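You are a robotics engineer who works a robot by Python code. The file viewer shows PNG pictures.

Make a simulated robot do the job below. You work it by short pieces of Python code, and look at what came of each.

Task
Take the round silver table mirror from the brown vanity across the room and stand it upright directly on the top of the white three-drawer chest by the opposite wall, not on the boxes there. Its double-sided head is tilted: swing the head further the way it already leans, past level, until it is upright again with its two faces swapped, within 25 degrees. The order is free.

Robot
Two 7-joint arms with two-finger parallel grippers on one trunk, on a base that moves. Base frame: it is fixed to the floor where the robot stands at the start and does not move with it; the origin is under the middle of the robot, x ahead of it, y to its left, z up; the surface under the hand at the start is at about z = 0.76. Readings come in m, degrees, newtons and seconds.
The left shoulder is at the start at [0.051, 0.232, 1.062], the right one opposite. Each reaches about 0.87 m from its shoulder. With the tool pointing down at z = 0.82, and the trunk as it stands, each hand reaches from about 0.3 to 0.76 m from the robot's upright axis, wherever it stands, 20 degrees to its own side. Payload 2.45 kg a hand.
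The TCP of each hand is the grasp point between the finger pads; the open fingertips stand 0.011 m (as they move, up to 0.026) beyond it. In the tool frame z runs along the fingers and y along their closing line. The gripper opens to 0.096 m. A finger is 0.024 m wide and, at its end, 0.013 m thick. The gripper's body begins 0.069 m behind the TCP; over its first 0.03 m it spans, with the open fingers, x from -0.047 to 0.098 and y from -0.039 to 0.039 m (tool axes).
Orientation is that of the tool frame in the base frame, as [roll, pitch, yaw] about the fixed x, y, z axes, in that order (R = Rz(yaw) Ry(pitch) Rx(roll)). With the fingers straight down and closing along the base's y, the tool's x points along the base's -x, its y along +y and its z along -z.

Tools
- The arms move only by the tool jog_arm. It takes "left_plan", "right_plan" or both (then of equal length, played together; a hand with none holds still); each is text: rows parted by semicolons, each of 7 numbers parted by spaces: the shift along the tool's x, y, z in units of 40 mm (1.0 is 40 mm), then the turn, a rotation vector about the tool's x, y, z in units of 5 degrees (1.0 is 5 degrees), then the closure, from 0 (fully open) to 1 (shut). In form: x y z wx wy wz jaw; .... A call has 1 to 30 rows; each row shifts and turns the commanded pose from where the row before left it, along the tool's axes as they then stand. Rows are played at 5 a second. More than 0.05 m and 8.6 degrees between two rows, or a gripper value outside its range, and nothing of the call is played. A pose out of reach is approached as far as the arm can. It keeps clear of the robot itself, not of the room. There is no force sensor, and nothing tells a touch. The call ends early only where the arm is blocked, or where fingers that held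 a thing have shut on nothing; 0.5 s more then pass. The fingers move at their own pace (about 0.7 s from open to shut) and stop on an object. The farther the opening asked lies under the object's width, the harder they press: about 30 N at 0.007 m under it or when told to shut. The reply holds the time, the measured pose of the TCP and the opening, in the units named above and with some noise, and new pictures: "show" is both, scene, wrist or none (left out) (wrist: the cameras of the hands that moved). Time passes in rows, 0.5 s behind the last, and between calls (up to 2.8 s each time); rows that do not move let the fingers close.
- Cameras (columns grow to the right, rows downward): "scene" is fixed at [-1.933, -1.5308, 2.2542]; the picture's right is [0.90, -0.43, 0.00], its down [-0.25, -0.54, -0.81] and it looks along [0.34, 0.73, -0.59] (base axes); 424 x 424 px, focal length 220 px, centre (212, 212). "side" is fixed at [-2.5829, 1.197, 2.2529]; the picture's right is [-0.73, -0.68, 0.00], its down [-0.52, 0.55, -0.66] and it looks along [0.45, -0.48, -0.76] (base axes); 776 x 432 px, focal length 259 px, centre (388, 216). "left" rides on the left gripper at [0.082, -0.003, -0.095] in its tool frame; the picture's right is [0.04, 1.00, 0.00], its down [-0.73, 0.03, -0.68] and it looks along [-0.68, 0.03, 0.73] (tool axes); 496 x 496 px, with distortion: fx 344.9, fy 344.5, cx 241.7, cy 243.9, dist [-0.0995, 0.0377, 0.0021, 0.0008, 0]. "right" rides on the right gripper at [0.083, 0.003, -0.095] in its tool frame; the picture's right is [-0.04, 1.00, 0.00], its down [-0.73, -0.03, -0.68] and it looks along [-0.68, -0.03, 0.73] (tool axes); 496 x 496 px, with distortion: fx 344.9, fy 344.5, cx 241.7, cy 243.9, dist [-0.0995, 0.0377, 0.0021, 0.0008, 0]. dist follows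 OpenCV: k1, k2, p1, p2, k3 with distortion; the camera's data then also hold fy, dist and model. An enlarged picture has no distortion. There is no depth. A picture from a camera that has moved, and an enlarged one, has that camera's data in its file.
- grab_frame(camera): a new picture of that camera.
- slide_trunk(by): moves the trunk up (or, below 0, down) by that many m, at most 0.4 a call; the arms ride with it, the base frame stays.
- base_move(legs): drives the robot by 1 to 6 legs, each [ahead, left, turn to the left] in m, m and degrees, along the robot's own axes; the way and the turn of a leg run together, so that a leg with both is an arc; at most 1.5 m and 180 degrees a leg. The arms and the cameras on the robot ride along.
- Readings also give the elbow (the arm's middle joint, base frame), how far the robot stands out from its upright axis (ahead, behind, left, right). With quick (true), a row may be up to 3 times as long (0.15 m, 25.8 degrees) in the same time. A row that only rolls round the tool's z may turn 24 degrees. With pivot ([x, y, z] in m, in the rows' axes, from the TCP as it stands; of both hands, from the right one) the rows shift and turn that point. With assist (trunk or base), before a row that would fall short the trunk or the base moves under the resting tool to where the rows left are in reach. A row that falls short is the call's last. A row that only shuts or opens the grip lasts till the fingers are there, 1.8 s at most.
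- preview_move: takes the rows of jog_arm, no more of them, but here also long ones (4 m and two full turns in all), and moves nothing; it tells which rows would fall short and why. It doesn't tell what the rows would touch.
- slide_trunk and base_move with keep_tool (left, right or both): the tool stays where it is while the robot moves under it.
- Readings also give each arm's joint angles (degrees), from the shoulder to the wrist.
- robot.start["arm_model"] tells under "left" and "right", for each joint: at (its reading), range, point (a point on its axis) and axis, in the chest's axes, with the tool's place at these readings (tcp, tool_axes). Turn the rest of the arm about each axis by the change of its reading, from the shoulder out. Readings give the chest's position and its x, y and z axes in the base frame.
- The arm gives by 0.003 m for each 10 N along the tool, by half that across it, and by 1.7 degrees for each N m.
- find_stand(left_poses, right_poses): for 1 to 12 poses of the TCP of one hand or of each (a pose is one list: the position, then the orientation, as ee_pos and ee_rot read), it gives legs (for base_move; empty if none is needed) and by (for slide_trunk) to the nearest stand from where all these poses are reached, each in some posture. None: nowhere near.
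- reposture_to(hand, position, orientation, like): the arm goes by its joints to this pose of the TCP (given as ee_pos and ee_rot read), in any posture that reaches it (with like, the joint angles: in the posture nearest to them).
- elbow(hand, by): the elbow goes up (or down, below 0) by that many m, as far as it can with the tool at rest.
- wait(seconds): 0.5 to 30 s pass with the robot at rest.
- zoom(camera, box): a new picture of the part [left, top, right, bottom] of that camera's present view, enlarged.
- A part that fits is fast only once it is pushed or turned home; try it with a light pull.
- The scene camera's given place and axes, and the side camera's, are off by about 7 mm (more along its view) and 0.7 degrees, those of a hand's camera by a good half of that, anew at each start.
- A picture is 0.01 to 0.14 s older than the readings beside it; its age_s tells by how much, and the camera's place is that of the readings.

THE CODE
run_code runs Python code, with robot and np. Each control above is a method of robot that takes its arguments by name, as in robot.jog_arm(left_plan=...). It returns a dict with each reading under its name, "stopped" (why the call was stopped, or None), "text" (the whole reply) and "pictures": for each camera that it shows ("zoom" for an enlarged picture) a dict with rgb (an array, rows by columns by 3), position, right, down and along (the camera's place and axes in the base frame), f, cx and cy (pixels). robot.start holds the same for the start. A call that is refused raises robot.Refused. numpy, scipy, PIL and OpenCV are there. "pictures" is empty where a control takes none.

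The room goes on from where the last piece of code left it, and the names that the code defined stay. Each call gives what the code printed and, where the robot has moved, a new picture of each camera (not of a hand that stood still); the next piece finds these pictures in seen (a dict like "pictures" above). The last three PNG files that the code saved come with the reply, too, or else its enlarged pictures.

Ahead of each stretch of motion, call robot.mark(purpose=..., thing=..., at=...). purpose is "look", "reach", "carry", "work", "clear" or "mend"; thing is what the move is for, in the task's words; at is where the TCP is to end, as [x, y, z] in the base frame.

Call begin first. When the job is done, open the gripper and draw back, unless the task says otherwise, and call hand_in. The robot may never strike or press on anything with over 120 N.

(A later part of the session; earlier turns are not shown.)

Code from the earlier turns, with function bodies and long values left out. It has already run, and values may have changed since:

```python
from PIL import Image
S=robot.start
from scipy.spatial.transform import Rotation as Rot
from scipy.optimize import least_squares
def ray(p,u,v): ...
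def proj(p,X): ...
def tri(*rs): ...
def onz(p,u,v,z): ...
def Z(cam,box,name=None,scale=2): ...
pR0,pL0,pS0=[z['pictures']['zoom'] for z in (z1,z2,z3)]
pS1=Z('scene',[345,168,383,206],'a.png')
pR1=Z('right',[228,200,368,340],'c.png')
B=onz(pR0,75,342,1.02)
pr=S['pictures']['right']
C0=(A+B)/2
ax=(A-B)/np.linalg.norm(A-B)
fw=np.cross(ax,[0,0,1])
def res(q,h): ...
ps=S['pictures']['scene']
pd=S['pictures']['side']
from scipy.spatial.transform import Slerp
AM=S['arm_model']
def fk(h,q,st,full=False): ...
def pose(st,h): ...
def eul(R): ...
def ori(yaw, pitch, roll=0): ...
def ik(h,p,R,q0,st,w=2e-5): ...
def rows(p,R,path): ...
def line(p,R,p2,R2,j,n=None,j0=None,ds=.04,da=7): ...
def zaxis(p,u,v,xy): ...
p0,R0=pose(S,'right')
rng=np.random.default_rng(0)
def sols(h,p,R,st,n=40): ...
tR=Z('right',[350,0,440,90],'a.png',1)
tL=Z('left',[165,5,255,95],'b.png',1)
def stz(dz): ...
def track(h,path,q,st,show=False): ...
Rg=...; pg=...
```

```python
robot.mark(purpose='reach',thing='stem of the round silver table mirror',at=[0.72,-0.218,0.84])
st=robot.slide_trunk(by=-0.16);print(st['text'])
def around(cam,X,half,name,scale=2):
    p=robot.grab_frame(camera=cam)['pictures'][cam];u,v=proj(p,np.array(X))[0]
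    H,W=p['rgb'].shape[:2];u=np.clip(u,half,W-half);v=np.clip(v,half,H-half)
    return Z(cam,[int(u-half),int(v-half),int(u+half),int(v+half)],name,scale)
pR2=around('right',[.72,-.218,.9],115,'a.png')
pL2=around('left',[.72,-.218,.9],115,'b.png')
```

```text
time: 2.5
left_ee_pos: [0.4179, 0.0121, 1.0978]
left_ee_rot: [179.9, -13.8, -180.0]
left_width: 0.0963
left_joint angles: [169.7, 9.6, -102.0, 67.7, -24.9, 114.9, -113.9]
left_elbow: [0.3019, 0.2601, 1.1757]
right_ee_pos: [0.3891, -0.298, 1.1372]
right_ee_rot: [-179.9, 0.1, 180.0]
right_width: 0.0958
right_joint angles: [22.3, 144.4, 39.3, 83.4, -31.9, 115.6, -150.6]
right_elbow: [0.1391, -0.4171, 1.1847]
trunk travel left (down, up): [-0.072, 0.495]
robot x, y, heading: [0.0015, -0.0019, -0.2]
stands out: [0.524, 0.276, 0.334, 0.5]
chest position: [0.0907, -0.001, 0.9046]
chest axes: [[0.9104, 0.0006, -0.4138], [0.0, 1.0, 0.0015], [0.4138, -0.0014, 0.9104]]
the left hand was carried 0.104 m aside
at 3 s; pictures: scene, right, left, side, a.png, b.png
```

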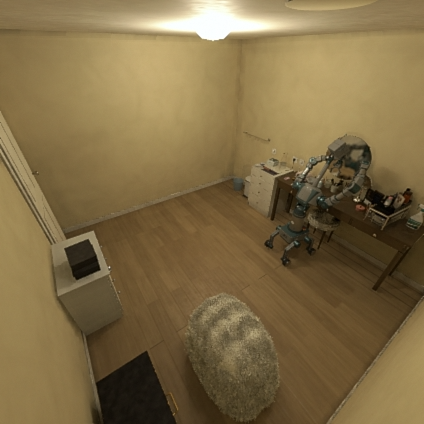

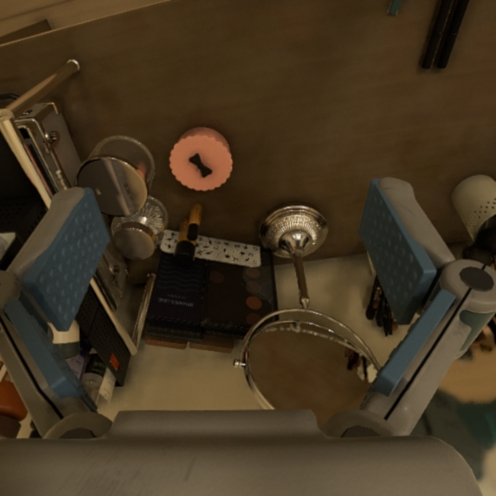

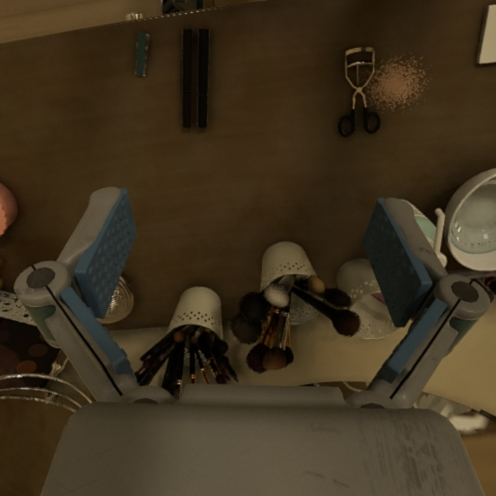

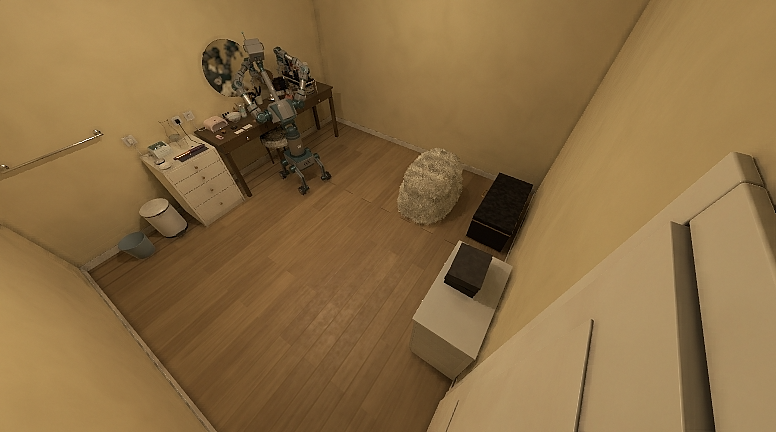

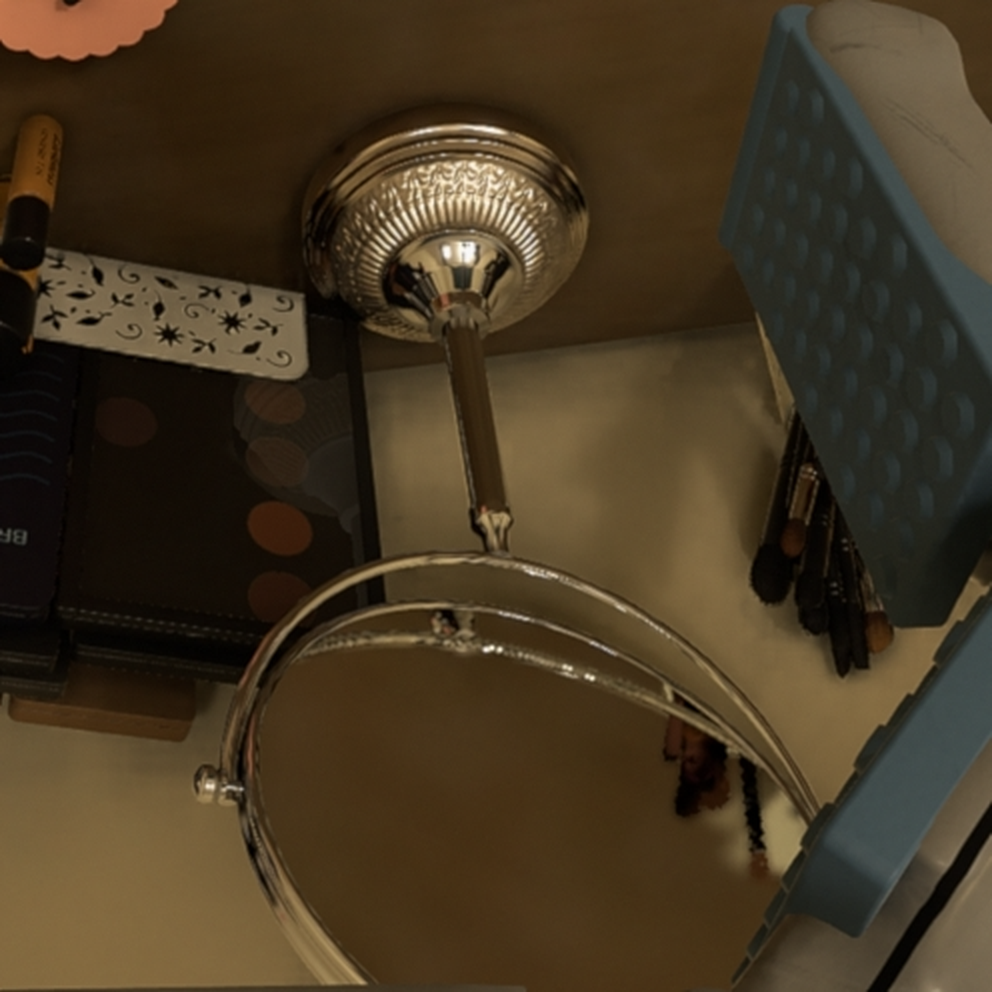

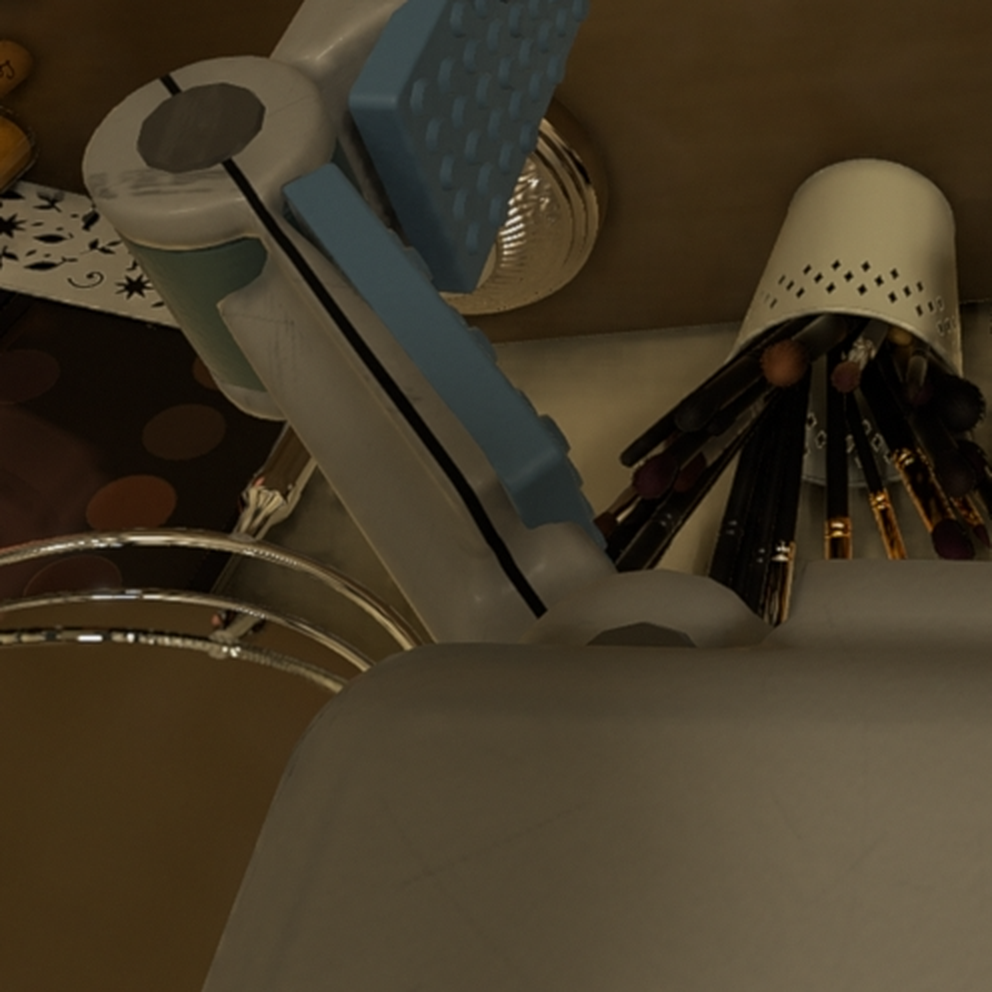

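```python
def r2(p,u,v): return ray(p,u/2,v/2)
print('knob',tri(r2(pR1,66,450),r2(pR2,210,784)))
print('stem top',tri(r2(pR1,456,243),r2(pR2,498,556),r2(pL2,243,540)),tri(r2(pR1,456,243),r2(pR2,498,556)))
print('neck',tri(r2(pR1,448,203),r2(pR2,492,518),r2(pL2,270,500)))
print('star',tri(ray(pR0,87,174),r2(pR2,232,322),r2(pL2,133,286)),tri(ray(pR0,87,174),r2(pR2,232,322)))
print('cone top',tri(ray(pR0,209,153),r2(pR2,461,320)),zaxis(pR2,461/2,320/2,C0[:2]))
for z in (.74,.75,.76): print(z,'foot front',onz(pR2,445/2,104/2,z),'sides',onz(pR2,303/2,235/2,z+.008),onz(pR2,590/2,210/2,z+.008))
print('leg',tri(ray(pr,108,38),ray(seen['right'],73,65)))
print('sticks',tri(ray(tR,196,222),ray(tL,227,440),ray(seen['right'],426,68),ray(seen['left'],186.5,127)))
print('pink',tri(ray(pr,208,118),ray(seen['right'],201,165)))
p0,R0=pose(st,'right');Rg=ori(-16,30);pg=np.array([.72,-.218,.84]);pp=pg-.11*fw+[0,0,.025]
path=line(p0,R0,pp,Rg,.45,n=12,j0=0)
q,e=track('right',path+line(pp,Rg,pg,Rg,.45),np.array(st['right_joint angles']),st,True)
print(robot.preview_move(right_plan=rows(p0,R0,path+line(pp,Rg,pg,Rg,.45)))['text'])
```

```text
knob (array([ 0.6729, -0.3151,  1.0375]), [0.0006, 0.0006])
stem top (array([ 0.7191, -0.2176,  0.9248]), [0.0017, 0.0039, 0.0027]) (array([ 0.7015, -0.2214,  0.9427]), [0.0004, 0.0004])
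neck (array([ 0.7202, -0.2176,  0.908 ]), [0.0021, 0.0035, 0.002])
star (array([ 0.7205, -0.3112,  0.8109]), [0.0032, 0.002, 0.0016]) (array([ 0.743 , -0.3117,  0.7851]), [0.0001, 0.0001])
cone top (array([ 0.6825, -0.2239,  0.8493]), [0.0001, 0.0001]) [ 0.7195 -0.2169  0.8114]
0.74 foot front [ 0.6627 -0.2193  0.74  ] sides [ 0.7261 -0.2793  0.748 ] [ 0.7162 -0.1534  0.748 ]
0.75 foot front [ 0.6555 -0.2209  0.75  ] sides [ 0.7175 -0.2796  0.758 ] [ 0.7077 -0.1563  0.758 ]
0.76 foot front [ 0.6483 -0.2224  0.76  ] sides [ 0.7088 -0.2799  0.768 ] [ 0.6993 -0.1592  0.768 ]
leg (array([ 0.4162, -0.5181,  0.7645]), [0.0002, 0.0002])
sticks (array([ 0.442 , -0.0565,  0.7503]), [0.0029, 0.0041, 0.0016, 0.0014])
pink (array([ 0.541 , -0.3608,  0.8184]), [0.0006, 0.0006])
[ 0.408 -0.289  1.115] [  22.  143.   39.   90.  -35.  107. -148.] 0.0 [ 0.14 -0.42  1.18]
[ 0.427 -0.28   1.092] [  23.  142.   39.   95.  -39.   99. -145.] 0.0 [ 0.14 -0.43  1.18]
[ 0.445 -0.27   1.069] [  22.  141.   38.  101.  -43.   92. -140.] 0.0 [ 0.14 -0.43  1.18]
[ 0.464 -0.261  1.046] [  21.  141.   38.  106.  -48.   84. -136.] 0.0 [ 0.14 -0.43  1.18]
[ 0.483 -0.252  1.024] [  20.  141.   37.  111.  -53.   77. -130.] 0.0 [ 0.15 -0.43  1.18]
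[ 0.502 -0.243  1.001] [  19.  142.   36.  115.  -59.   70. -124.] 0.0 [ 0.16 -0.43  1.18]
[ 0.52  -0.234  0.978] [  17.  144.   35.  119.  -67.   63. -115.] 0.0 [ 0.17 -0.42  1.18]
[ 0.539 -0.225  0.956] [  14.  146.   34.  122.  -76.   57. -105.] 0.0 [ 0.18 -0.41  1.18]
[ 0.558 -0.215  0.933] [  8. 147.  36. 124. -89.  57. -93.] 0.0 [ 0.21 -0.4   1.18]
[ 0.577 -0.206  0.91 ] [   1.  147.   40.  126. -102.   60.  -81.] 0.0 [ 0.25 -0.4   1.16]
[ 0.595 -0.197  0.888] [  -8.  147.   44.  126. -115.   66.  -72.] 0.0 [ 0.28 -0.4   1.14]
[ 0.614 -0.188  0.865] [ -18.  147.   49.  126. -126.   74.  -66.] 0.0 [ 0.32 -0.4   1.11]
[ 0.649 -0.198  0.857] [ -22.  147.   48.  120. -128.   70.  -69.] 0.0 [ 0.34 -0.4   1.09]
[ 0.685 -0.208  0.848] [ -25.  147.   48.  113. -130.   67.  -73.] 0.0 [ 0.35 -0.4   1.08]
[ 0.72  -0.218  0.84 ] [ -30.  147.   50.  105. -131.   64.  -77.] 0.0 [ 0.36 -0.4   1.06]
every row is in reach
at 3 s; pictures: scene, side
```

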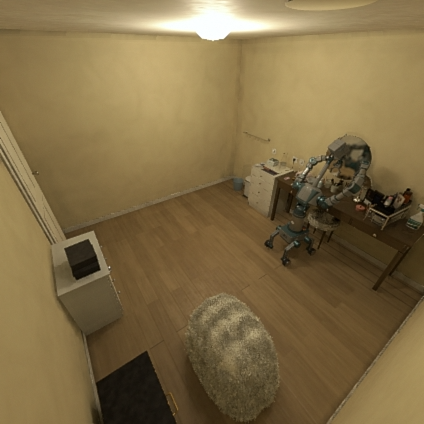

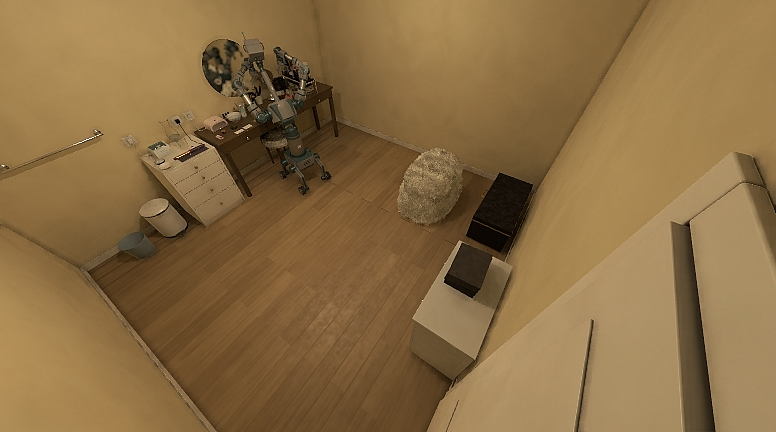

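```python
pp=np.array([.71,-.22,.84])-.11*fw+[0,0,.03]
path=line(p0,R0,pp,Rg,.45,n=12,j0=0)
st=robot.jog_arm(right_plan=rows(p0,R0,path));print(st['text'])
cmd={'right':(pp,Rg)}
pS3=Z('scene',[335,160,390,215],'a.png')
pL3=Z('left',[0,130,250,380],'b.png')
pR3=robot.grab_frame(camera='right')['pictures']['right'];Image.fromarray(pR3['rgb']).resize((992,992),Image.LANCZOS).save('c.png')
```

```text
time: 6.0
left_ee_pos: [0.4195, 0.0111, 1.097]
left_ee_rot: [-179.9, -14.0, -180.0]
left_width: 0.0963
left_joint angles: [169.9, 9.5, -101.9, 67.5, -24.8, 115.0, -113.8]
left_elbow: [0.3092, 0.2606, 1.1762]
right_ee_pos: [0.6042, -0.1885, 0.8689]
right_ee_rot: [179.4, 59.7, 163.5]
right_width: 0.0528
right_joint angles: [-24.6, 141.4, 59.8, 127.9, -126.5, 82.3, -71.4]
right_elbow: [0.3316, -0.4263, 1.0696]
right joints allow a turn about the tool's z of: [260.0, -100.0]
trunk travel left (down, up): [-0.072, 0.495]
robot x, y, heading: [0.0014, -0.0019, -0.2]
stands out: [0.641, 0.276, 0.333, 0.504]
chest position: [0.0922, -0.0001, 0.9017]
chest axes: [[0.9084, 0.0006, -0.4182], [-0.0001, 1.0, 0.0012], [0.4182, -0.001, 0.9084]]
at 6 s; pictures: scene, right, side, a.png, b.png, c.png
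```

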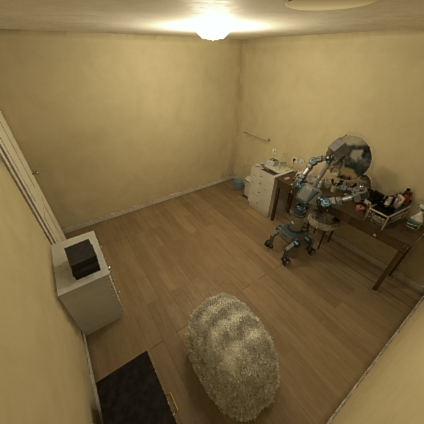

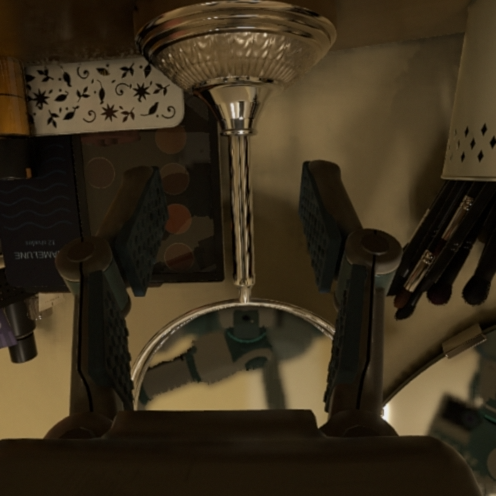

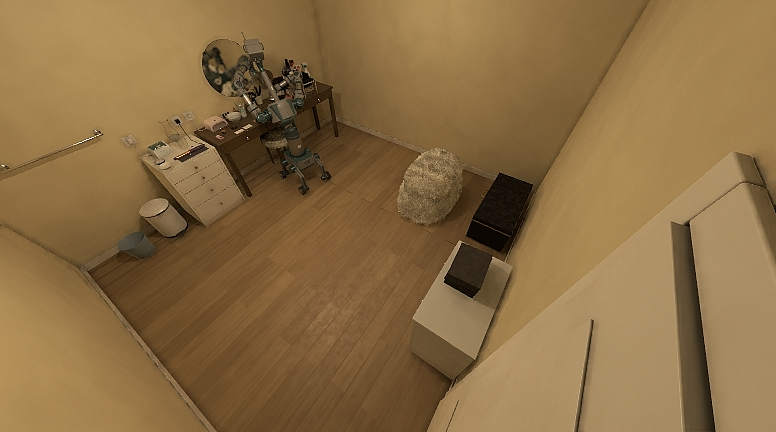

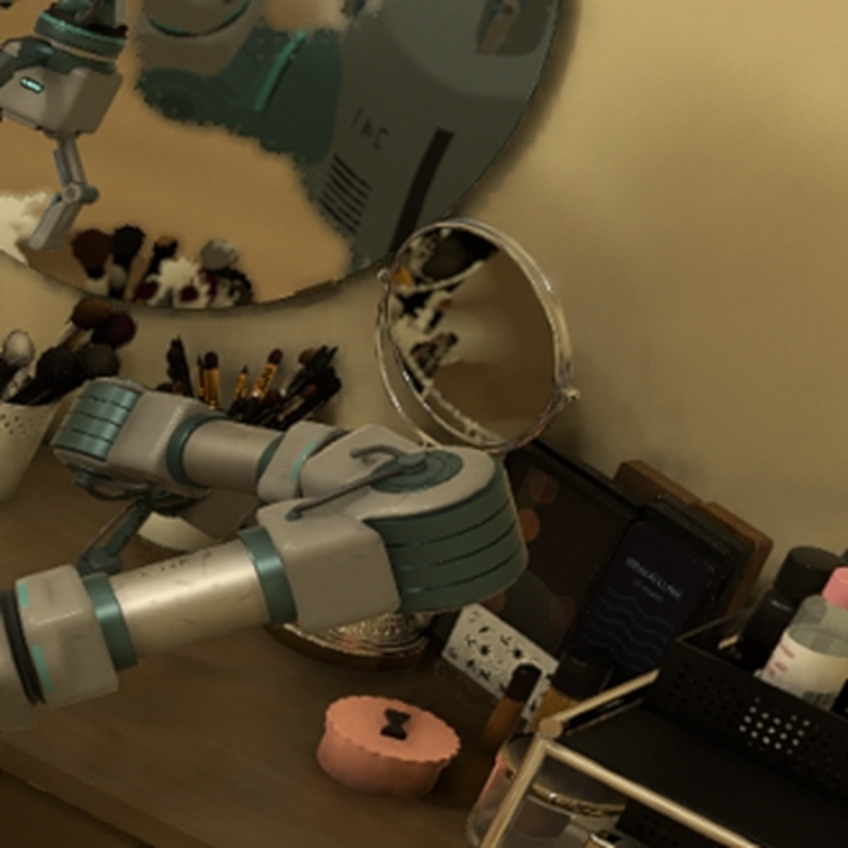

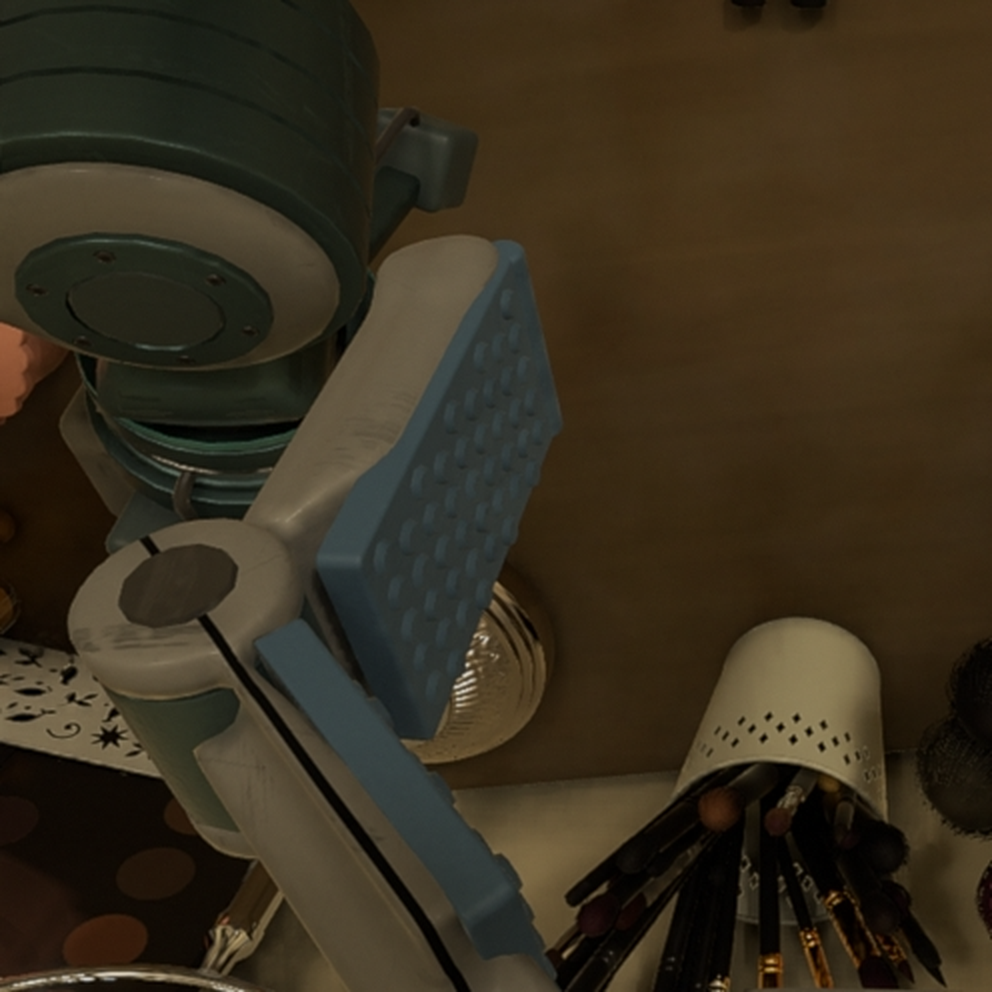

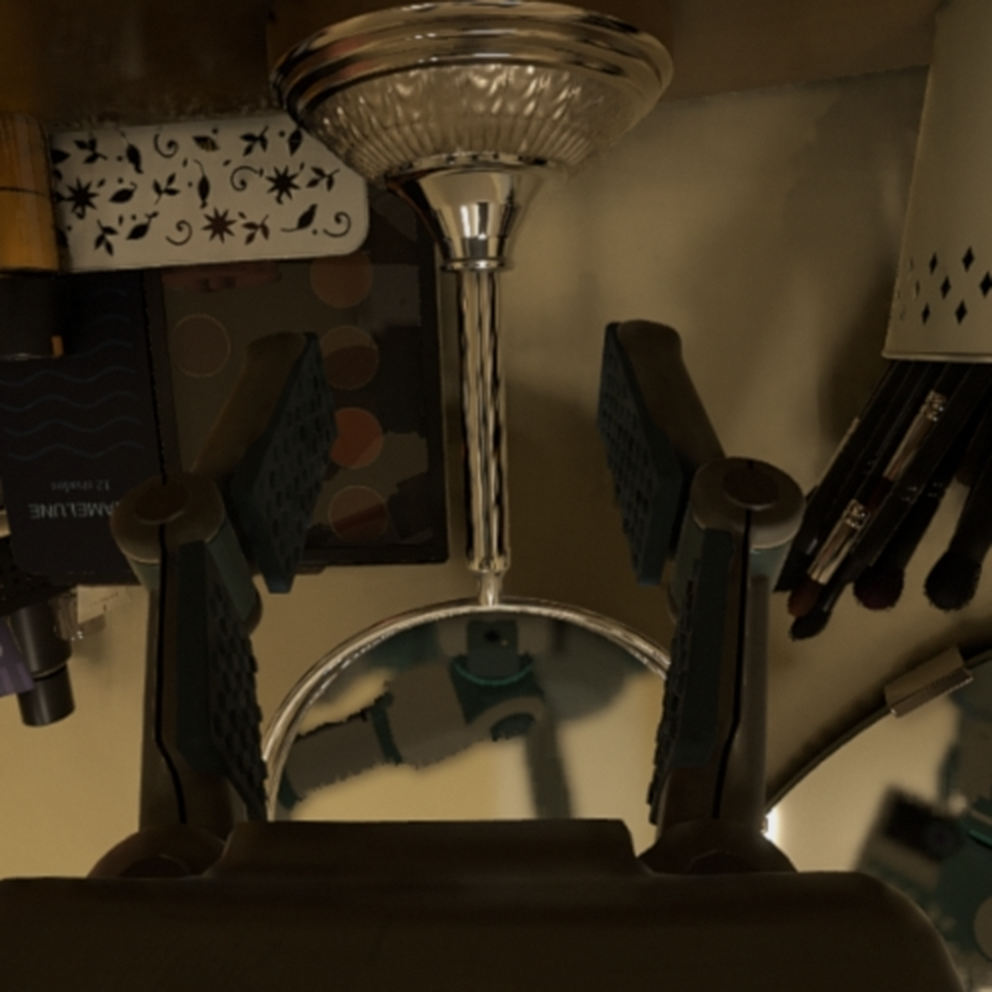

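```python
T,e=tri(r2(pR1,456,243),r2(pR2,498,556),r2(pR3,490,602));print('stem top',T,e)
print('neck',tri(r2(pR1,448,203),r2(pR2,492,518),r2(pR3,489,566)))
print('star',tri(ray(pR0,87,174),r2(pR2,232,322),r2(pR3,283,183)))
print('collar',zaxis(pR3,478/2,268/2,T[:2]))
print('foot front',tri(r2(pR2,445,104),r2(pR3,470,-15)))
print('foot sides',zaxis(pR3,270/2,75/2,T[:2]-.06*ax[:2]),zaxis(pR3,674/2,65/2,T[:2]+.06*ax[:2]))
for z in (1.025,1.03,1.035,1.04):
    A=onz(pR0,404,397,z);B=onz(pR0,75,342,z);print(z,(A+B)/2,np.linalg.norm(A-B),onz(pR2,105,392,z),B)
print(pR3['position'])
```

```text
stem top [ 0.707  -0.2202  0.9377] [0.001, 0.0008, 0.0004]
neck (array([ 0.7057, -0.2202,  0.9234]), [0.0012, 0.0002, 0.0011])
star (array([ 0.7467, -0.3124,  0.7796]), [0.0005, 0.0014, 0.0018])
collar [ 0.7073 -0.2194  0.823 ]
foot front (array([ 0.6608, -0.2131,  0.7532]), [0.0099, 0.0099])
foot sides [ 0.6893 -0.2799  0.7598] [ 0.7236 -0.1583  0.7633]
1.025 [ 0.7142 -0.2189  1.025 ] 0.20251017129723795 [ 0.6964 -0.3158  1.025 ] [ 0.6865 -0.3163  1.025 ]
1.03 [ 0.7086 -0.22    1.03  ] 0.1997292021775285 [ 0.6871 -0.3153  1.03  ] [ 0.6813 -0.316   1.03  ]
1.035 [ 0.7031 -0.221   1.035 ] 0.19694823305781917 [ 0.6777 -0.3148  1.035 ] [ 0.6761 -0.3157  1.035 ]
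1.04 [ 0.6975 -0.222   1.04  ] 0.19416726393810968 [ 0.6683 -0.3143  1.04  ] [ 0.6709 -0.3154  1.04  ]
[ 0.4872 -0.1506  0.8449]
at 6 s; pictures: none, as the robot has not moved
```

```python
pg=np.array([.707,-.220,.851])
robot.mark(purpose='reach',thing='stem of the round silver table mirror',at=list(pg))
path=line(pp,Rg,pg,Rg,.45,n=6)+[(pg,Rg,.45),(pg,Rg,1.0)]
st=robot.jog_arm(right_plan=rows(pp,Rg,path));print(st['text'])
cmd['right']=(pg,Rg)
pS3=Z('scene',[335,160,390,215],'a.png')
pR4=robot.grab_frame(camera='right')['pictures']['right'];Image.fromarray(pR4['rgb']).resize((992,992),Image.LANCZOS).save('c.png')
```

```text
time: 8.3
left_ee_pos: [0.4198, 0.0114, 1.0969]
left_ee_rot: [-179.9, -14.0, -180.0]
left_width: 0.0963
left_joint angles: [169.7, 9.6, -102.0, 67.8, -24.8, 114.9, -113.8]
left_elbow: [0.3032, 0.2616, 1.1761]
right_ee_pos: [0.7077, -0.2167, 0.8492]
right_ee_rot: [179.8, 59.8, 163.8]
right_width: 0.014
right_joint angles: [-34.1, 141.9, 59.8, 108.8, -132.6, 71.1, -81.9]
right_elbow: [0.3573, -0.4215, 1.034]
right joints allow a turn about the tool's z of: [270.0, -90.0]
trunk travel left (down, up): [-0.072, 0.495]
robot x, y, heading: [0.0014, -0.0019, -0.2]
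stands out: [0.741, 0.276, 0.334, 0.501]
chest position: [0.0936, -0.0007, 0.9036]
chest axes: [[0.9091, 0.0005, -0.4166], [-0.0001, 1.0, 0.0011], [0.4166, -0.0009, 0.9091]]
at 8 s; pictures: scene, right, side, a.png, c.png
```

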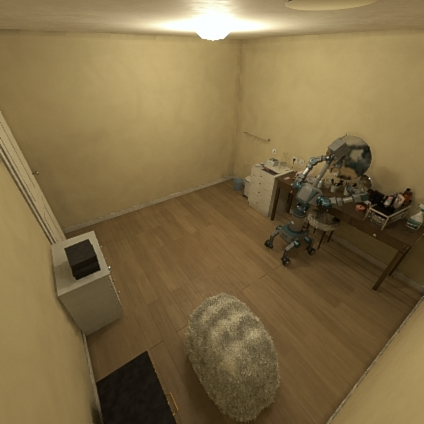

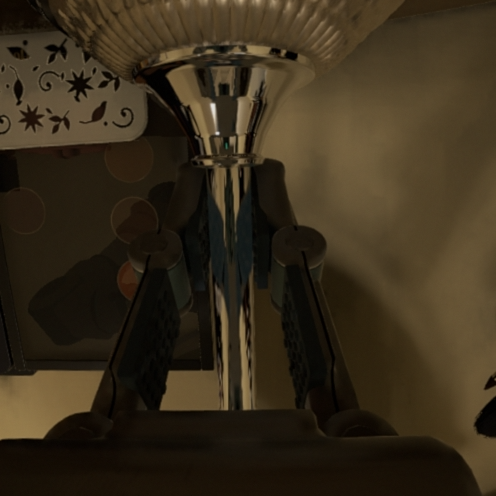

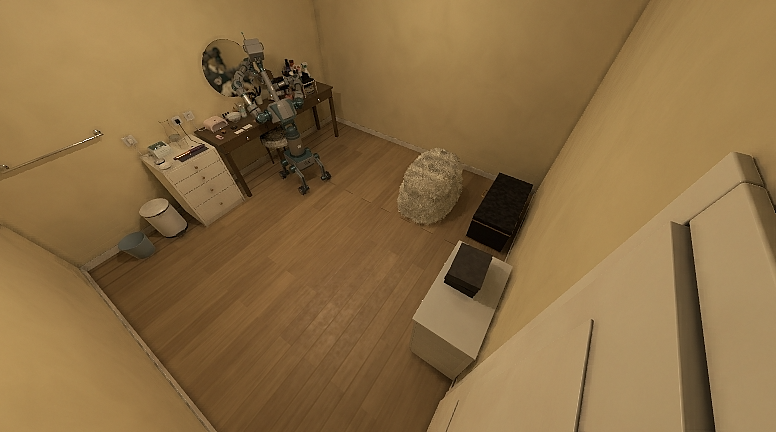

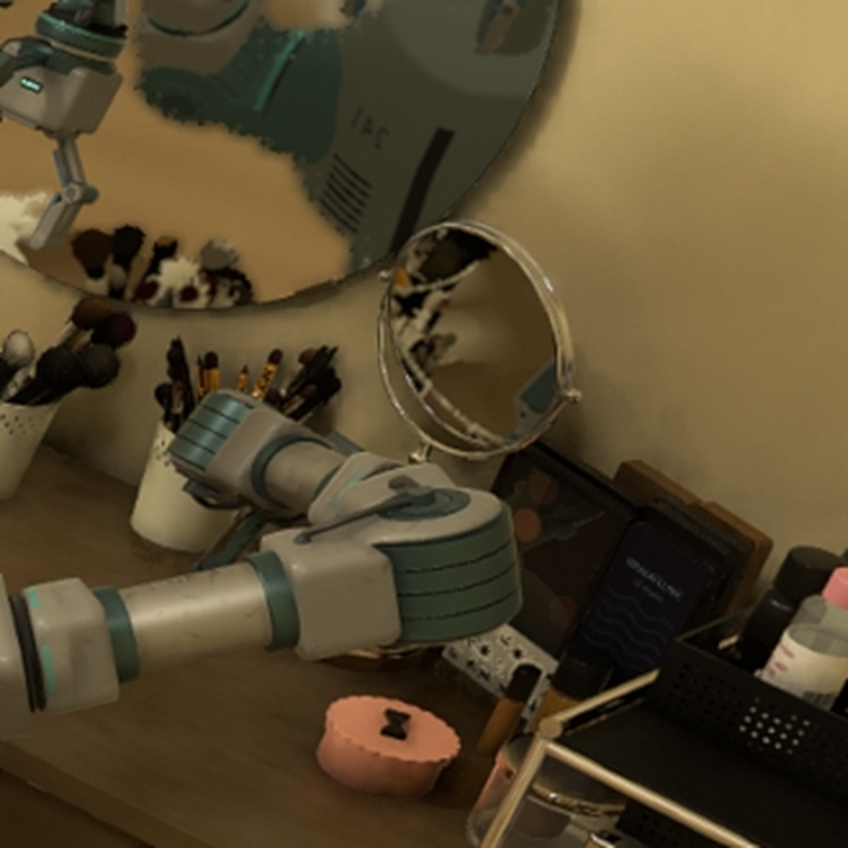

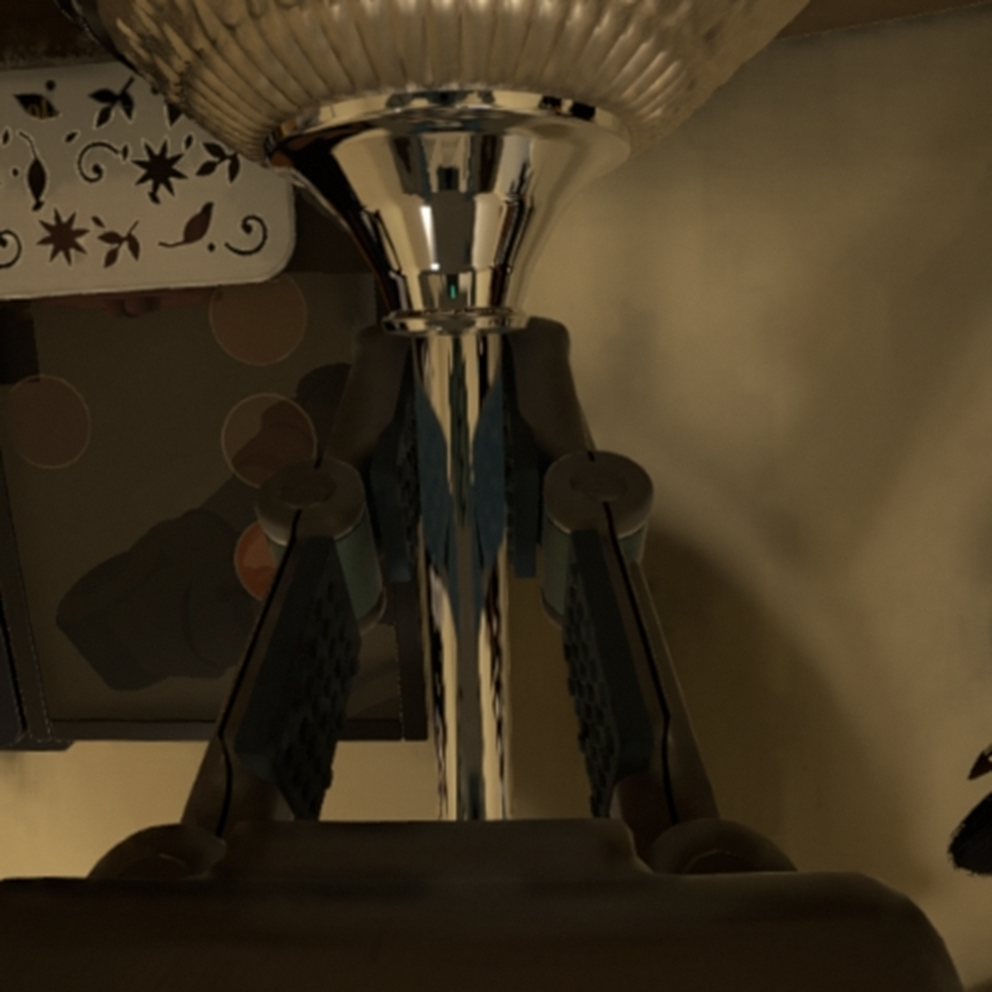

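```python
up=np.array([0,0,1.])
def hd(y): return np.array([np.cos(np.radians(y)),np.sin(np.radians(y)),0])
def push_pose(C,yaw,phi,rho=.062,a=.025,pit=22):
    # phi: angle of the fingertip round the pivot axis, 0 = top, 90 = toward the robot
    f=hd(yaw);l=hd(yaw+90);s=np.radians(phi)
    tip=C+a*l+rho*(np.cos(s)*up-np.sin(s)*f)
    R=ori(yaw-90+20*np.clip(phi/160,0,1),pit,-90)
    return tip-.024*R[:,2],R,1.0
pl0,Rl0=pose(st,'left')
for X,yw in (([.64,-.08,.76],20),([.64,-.05,.76],30),([.62,-.12,.76],25)):
    X=np.array(X);Rp=ori(yw,30);C=X+.181*up
    q2,e=track('right',line(pg,Rg,X,Rp,1),np.array(st['right_joint angles']),st);print(X,yw,q2.round(),round(e,4),fk('right',q2,st,True)[2][3])
    sw=[push_pose(C,yw,ph) for ph in np.linspace(-25,162,10)]
    print(sw[0][1][:,0])
    pre=sw[0][0]-.1*sw[0][1][:,2]
    lp=line(pl0,Rl0,pre,sw[0][1],1,n=8)+sw
    q,e=track('left',lp,np.array(st['left_joint angles']),st,yw==25);print(q.round(),e)
    rp=line(pg,Rg,X,Rp,1,n=4);rp+=[rp[-1]]*len(lp)
    print(robot.preview_move(right_plan=rows(pg,Rg,rp),left_plan=rows(pl0,Rl0,[(pl0,Rl0,0)]*4+lp))['text'])
for uv in [(398,205),(410,222),(432,226),(455,205),(462,180)]: print('pouf side',onz(pd,*uv,0.1))
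for uv in [(185,335),(200,302),(222,292),(245,305),(275,350)]: print('pouf scene',onz(ps,*uv,0.3))
print('walls',onz(ps,66,233,0),onz(ps,232,180,0),'bin',onz(pd,180,237,0),'drawers',onz(pd,208,227,0),onz(pd,250,197,0))
```

```text
[ 0.64 -0.08  0.76] 20 [ -46.  142.   61.  122. -153.   52.  -84.] 0.0 [ 0.3826 -0.4235  0.9803]
[-0.9397 -0.342  -0.    ]
[ 166.   19. -138.  117.   -9.  -18. -124.] 0.00018278396440513537
every row is in reach
[ 0.64 -0.05  0.76] 30 [ -47.  142.   62.  119. -153.   42.  -90.] 0.0 [ 0.3861 -0.4199  0.9769]
[-0.866 -0.5   -0.   ]
[ 142.   35. -107.  123. -142.   42.   -6.] 7.290792183712516e-05
every row is in reach
[ 0.62 -0.12  0.76] 25 [ -44.  131.   58.  126. -155.   44.  -90.] 0.0 [ 0.3439 -0.4714  0.9741]
[-0.9063 -0.4226 -0.    ]
[0.44  0.012 1.09 ] [ 168.   14. -102.   71.  -27.  106. -113.] 0.0 [0.31 0.29 1.17]
[0.461 0.013 1.084] [ 167.   19. -102.   76.  -29.   96. -112.] 0.0 [0.32 0.32 1.16]
[0.482 0.014 1.077] [ 166.   24. -101.   81.  -31.   86. -111.] 0.0 [0.32 0.35 1.15]
[0.502 0.015 1.07 ] [ 164.   29. -101.   86.  -34.   76. -109.] 0.0 [0.32 0.37 1.13]
[0.523 0.015 1.064] [ 161.   33. -101.   91.  -37.   65. -108.] 0.0 [0.32 0.4  1.12]
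[0.543 0.016 1.057] [ 159.   37. -101.   96.  -40.   54. -106.] 0.0 [0.32 0.42 1.1 ]
[0.564 0.017 1.05 ] [ 156.   41. -102.  100.  -44.   42. -104.] 0.0 [0.32 0.43 1.08]
[0.585 0.018 1.044] [ 154.   43. -104.  104.  -48.   30. -102.] 0.0 [0.32 0.45 1.07]
[ 0.624 -0.066  1.006] [ 150.   29. -107.   96.  -51.   21.  -99.] 0.0 [0.37 0.37 1.07]
[ 0.604 -0.075  1.012] [ 154.   28. -110.   99.  -51.   19.  -95.] 0.0 [0.36 0.37 1.09]
[ 0.583 -0.085  1.009] [ 162.   25. -118.  104.  -51.   11.  -88.] 0.0 [0.33 0.36 1.13]
[ 0.564 -0.094  0.999] [ 170.   21. -125.  109.  -73.    3.  -59.] 0.0002 [0.31 0.33 1.16]
[ 0.55  -0.101  0.983] [ 157.   27. -109.  113. -112.   21.  -27.] 0.0 [0.35 0.36 1.11]
[ 0.542 -0.105  0.962] [ 151.   27. -104.  117. -123.   29.  -18.] 0.0 [0.37 0.36 1.08]
[ 0.541 -0.106  0.94 ] [ 147.   26. -103.  120. -131.   35.  -12.] 0.0 [0.38 0.36 1.07]
[ 0.547 -0.103  0.919] [ 144.   26. -103.  121. -136.   39.   -8.] 0.0 [0.39 0.36 1.05]
[ 0.559 -0.097  0.902] [ 141.   26. -103.  120. -140.   41.   -6.] 0.0 [0.4  0.35 1.04]
[ 0.576 -0.09   0.891] [ 140.   26. -104.  119. -142.   42.   -6.] 0.0 [0.4  0.36 1.03]
[ 140.   26. -104.  119. -142.   42.   -6.] 0.00016629839374733647
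every row is in reach
pouf side [-1.278  -0.3674  0.1   ]
pouf side [-1.54   -0.2672  0.1   ]
pouf side [-1.7467 -0.3847  0.1   ]
pouf side [-1.7539 -0.812   0.1   ]
pouf side [-1.5777 -1.2357  0.1   ]
pouf scene [-1.7594 -0.6269  0.3   ]
pouf scene [-1.5257 -0.4003  0.3   ]
pouf scene [-1.2843 -0.3943  0.3   ]
pouf scene [-1.151  -0.6119  0.3   ]
pouf scene [-1.1413 -1.0481  0.3   ]
walls [-2.8697  1.7047  0.    ] [0.2637 2.106  0.    ] bin [0.1823 1.5148 0.    ] drawers [0.1016 1.2515 0.    ] [0.2025 0.7011 0.    ]
at 8 s; pictures: scene, side
```

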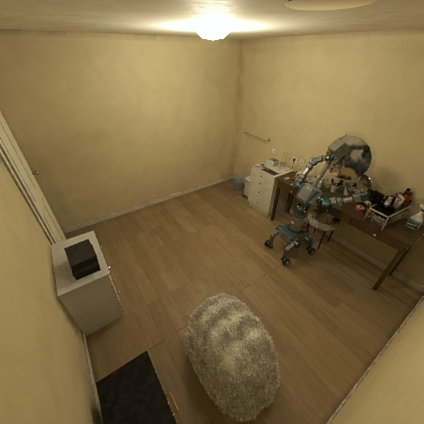

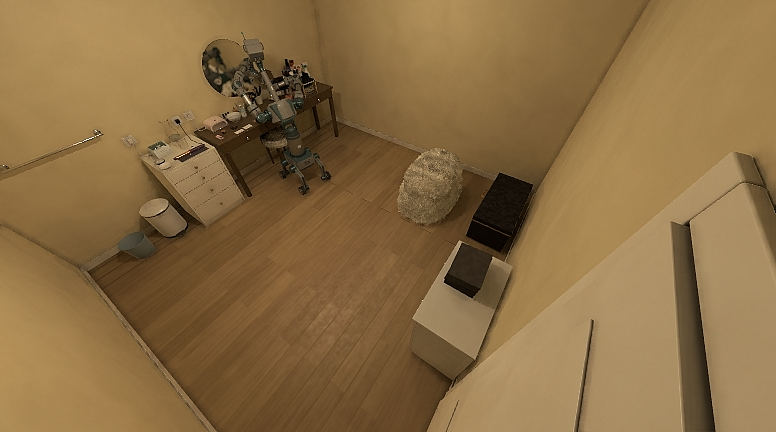

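```python
robot.mark(purpose='carry',thing='round silver table mirror, to the top of the white three-drawer chest',at=[-2.46,0.51,0.755])
pc=np.array([.62,-.17,.905]);YW=18
path=[(pg+[0,0,.004],Rg,1),(pg+[-.002,.001,.012],Rg,1)]
pa=path[-1][0]
for s in np.linspace(0,1,11)[1:]:
    k=s*s*(3-2*s);p=pa+(pc-pa)*k;p[2]=pa[2]+(pc[2]-pa[2])*(1-(1-s)**2)
    path.append((p,ori(-16+(YW+16)*k,30),1))
st=robot.jog_arm(right_plan=rows(pg,Rg,path));print(st['text'])
pS4=Z('scene',[335,160,390,215],'a.png')
pR5=robot.grab_frame(camera='right')['pictures']['right'];Image.fromarray(pR5['rgb']).resize((992,992),Image.LANCZOS).save('c.png')
```

```text
time: 11.7
left_ee_pos: [0.4197, 0.01, 1.0977]
left_ee_rot: [-179.9, -14.0, -180.0]
left_width: 0.0963
left_joint angles: [169.8, 9.7, -101.9, 67.8, -24.8, 114.9, -113.8]
left_elbow: [0.3047, 0.2594, 1.1754]
right_ee_pos: [0.621, -0.1673, 0.9038]
right_ee_rot: [179.6, 59.7, -162.2]
right_width: 0.014
right_joint angles: [-24.3, 126.0, 63.5, 125.0, -121.5, 49.5, -109.4]
right_elbow: [0.2824, -0.4954, 1.0363]
right joints allow a turn about the tool's z of: [290.0, -90.0]
trunk travel left (down, up): [-0.072, 0.495]
robot x, y, heading: [0.0014, -0.0019, -0.2]
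stands out: [0.654, 0.276, 0.334, 0.57]
chest position: [0.0936, -0.0016, 0.9039]
chest axes: [[0.9087, 0.0008, -0.4175], [0.0, 1.0, 0.002], [0.4175, -0.0018, 0.9087]]
at 12 s; pictures: scene, right, side, a.png, c.png
```

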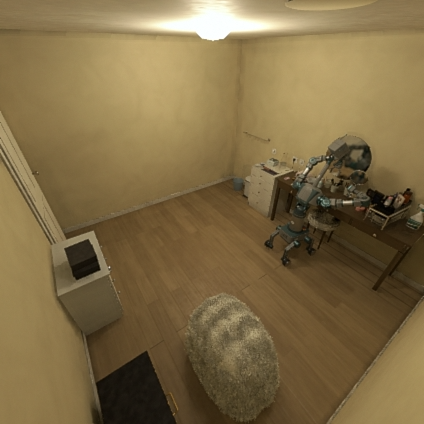

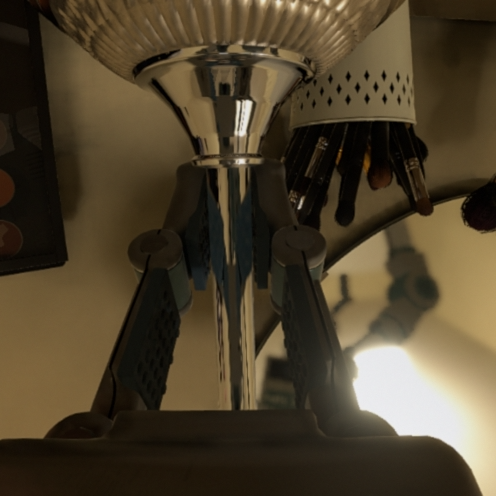

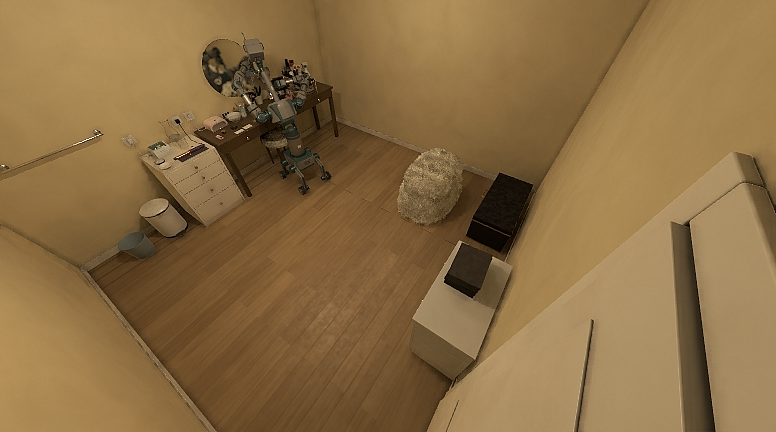

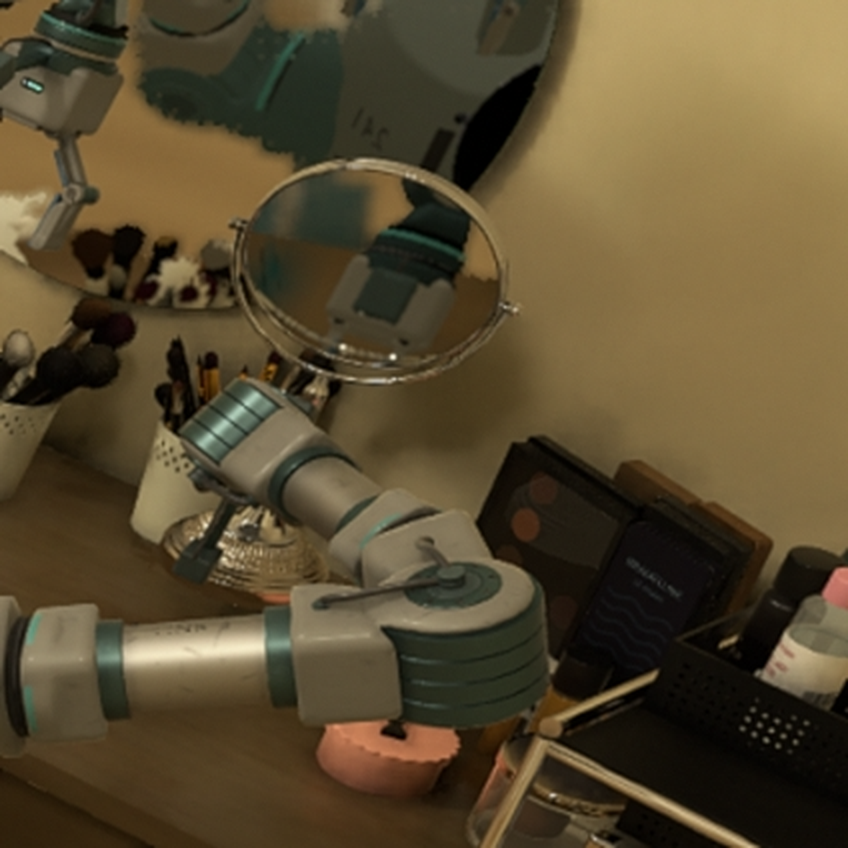

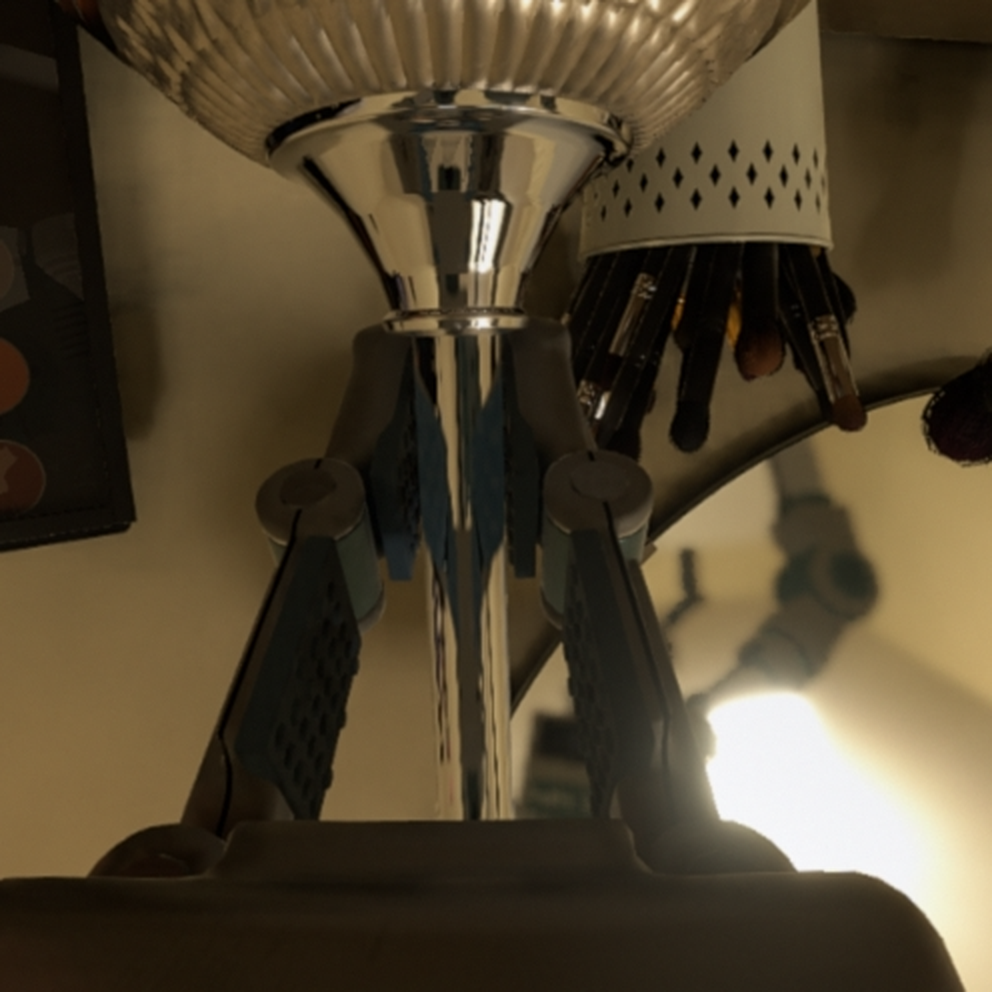

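```python
def Rz2(a): a=np.radians(a);return np.array([[np.cos(a),-np.sin(a)],[np.sin(a),np.cos(a)]])
def Vm(th): return np.sinc(th/360)*Rz2(th/2)
b0=np.array(st['robot x, y, heading'])
leg=[-.5,.05,-20]
st=robot.base_move(legs=[leg]);b1=np.array(st['robot x, y, heading'])
d=Rz2(-b0[2])@(b1-b0)[:2];e_arc=np.linalg.norm(d-Vm(-20)@leg[:2]);e_str=np.linalg.norm(d-leg[:2])
print(st['stopped'],b1,e_arc,e_str,st['right_width'])
ARC=e_arc<e_str
def leg_to(b,g):
    th=(g[2]-b[2]+180)%360-180;d=Rz2(-b[2])@(np.array(g[:2])-b[:2])
    v=np.linalg.solve(Vm(th),d) if ARC else d
    return [float(v[0]),float(v[1]),float(th)]
if st['stopped'] is None and abs(e_arc-e_str)>.04 and st['right_width']>.01:
    g=[-1.823+.55*.987,.44+.55*.158,-170.9];l=leg_to(b1,g);print(l)
    legs=[l] if np.hypot(*l[:2])<1.5 else [[x/2 for x in l]]*2
    st=robot.base_move(legs=legs);print(st['text'])
```

```text
None [ -0.4813   0.1354 -20.2   ] 0.0019219332817488426 0.0872515428284552 0.014
[-0.4246507295633827, -1.132252798217746, -150.70000000000002]
time: 21.7
left_ee_pos: [-1.6972, 0.436, 1.097]
left_ee_rot: [179.9, -14.1, 9.9]
left_width: 0.0963
left_joint angles: [169.8, 10.0, -102.0, 68.1, -24.8, 114.8, -113.9]
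left_elbow: [-1.5429, 0.2083, 1.176]
right_ee_pos: [-1.9268, 0.5776, 0.9058]
right_ee_rot: [179.9, 59.6, 27.6]
right_width: 0.014
right_joint angles: [-24.3, 126.3, 63.5, 125.0, -121.5, 49.7, -109.3]
right_elbow: [-1.6483, 0.9585, 1.0381]
trunk travel left (down, up): [-0.072, 0.495]
robot x, y, heading: [-1.2841, 0.5209, -170.2]
stands out: [0.654, 0.309, 0.335, 0.569]
chest position: [-1.3763, 0.5053, 0.9026]
chest axes: [[-0.8952, -0.1563, -0.4174], [0.1711, -0.9853, 0.0021], [-0.4116, -0.0695, 0.9087]]
cut short: leg 1
at 22 s; pictures: scene, right, left, side
```

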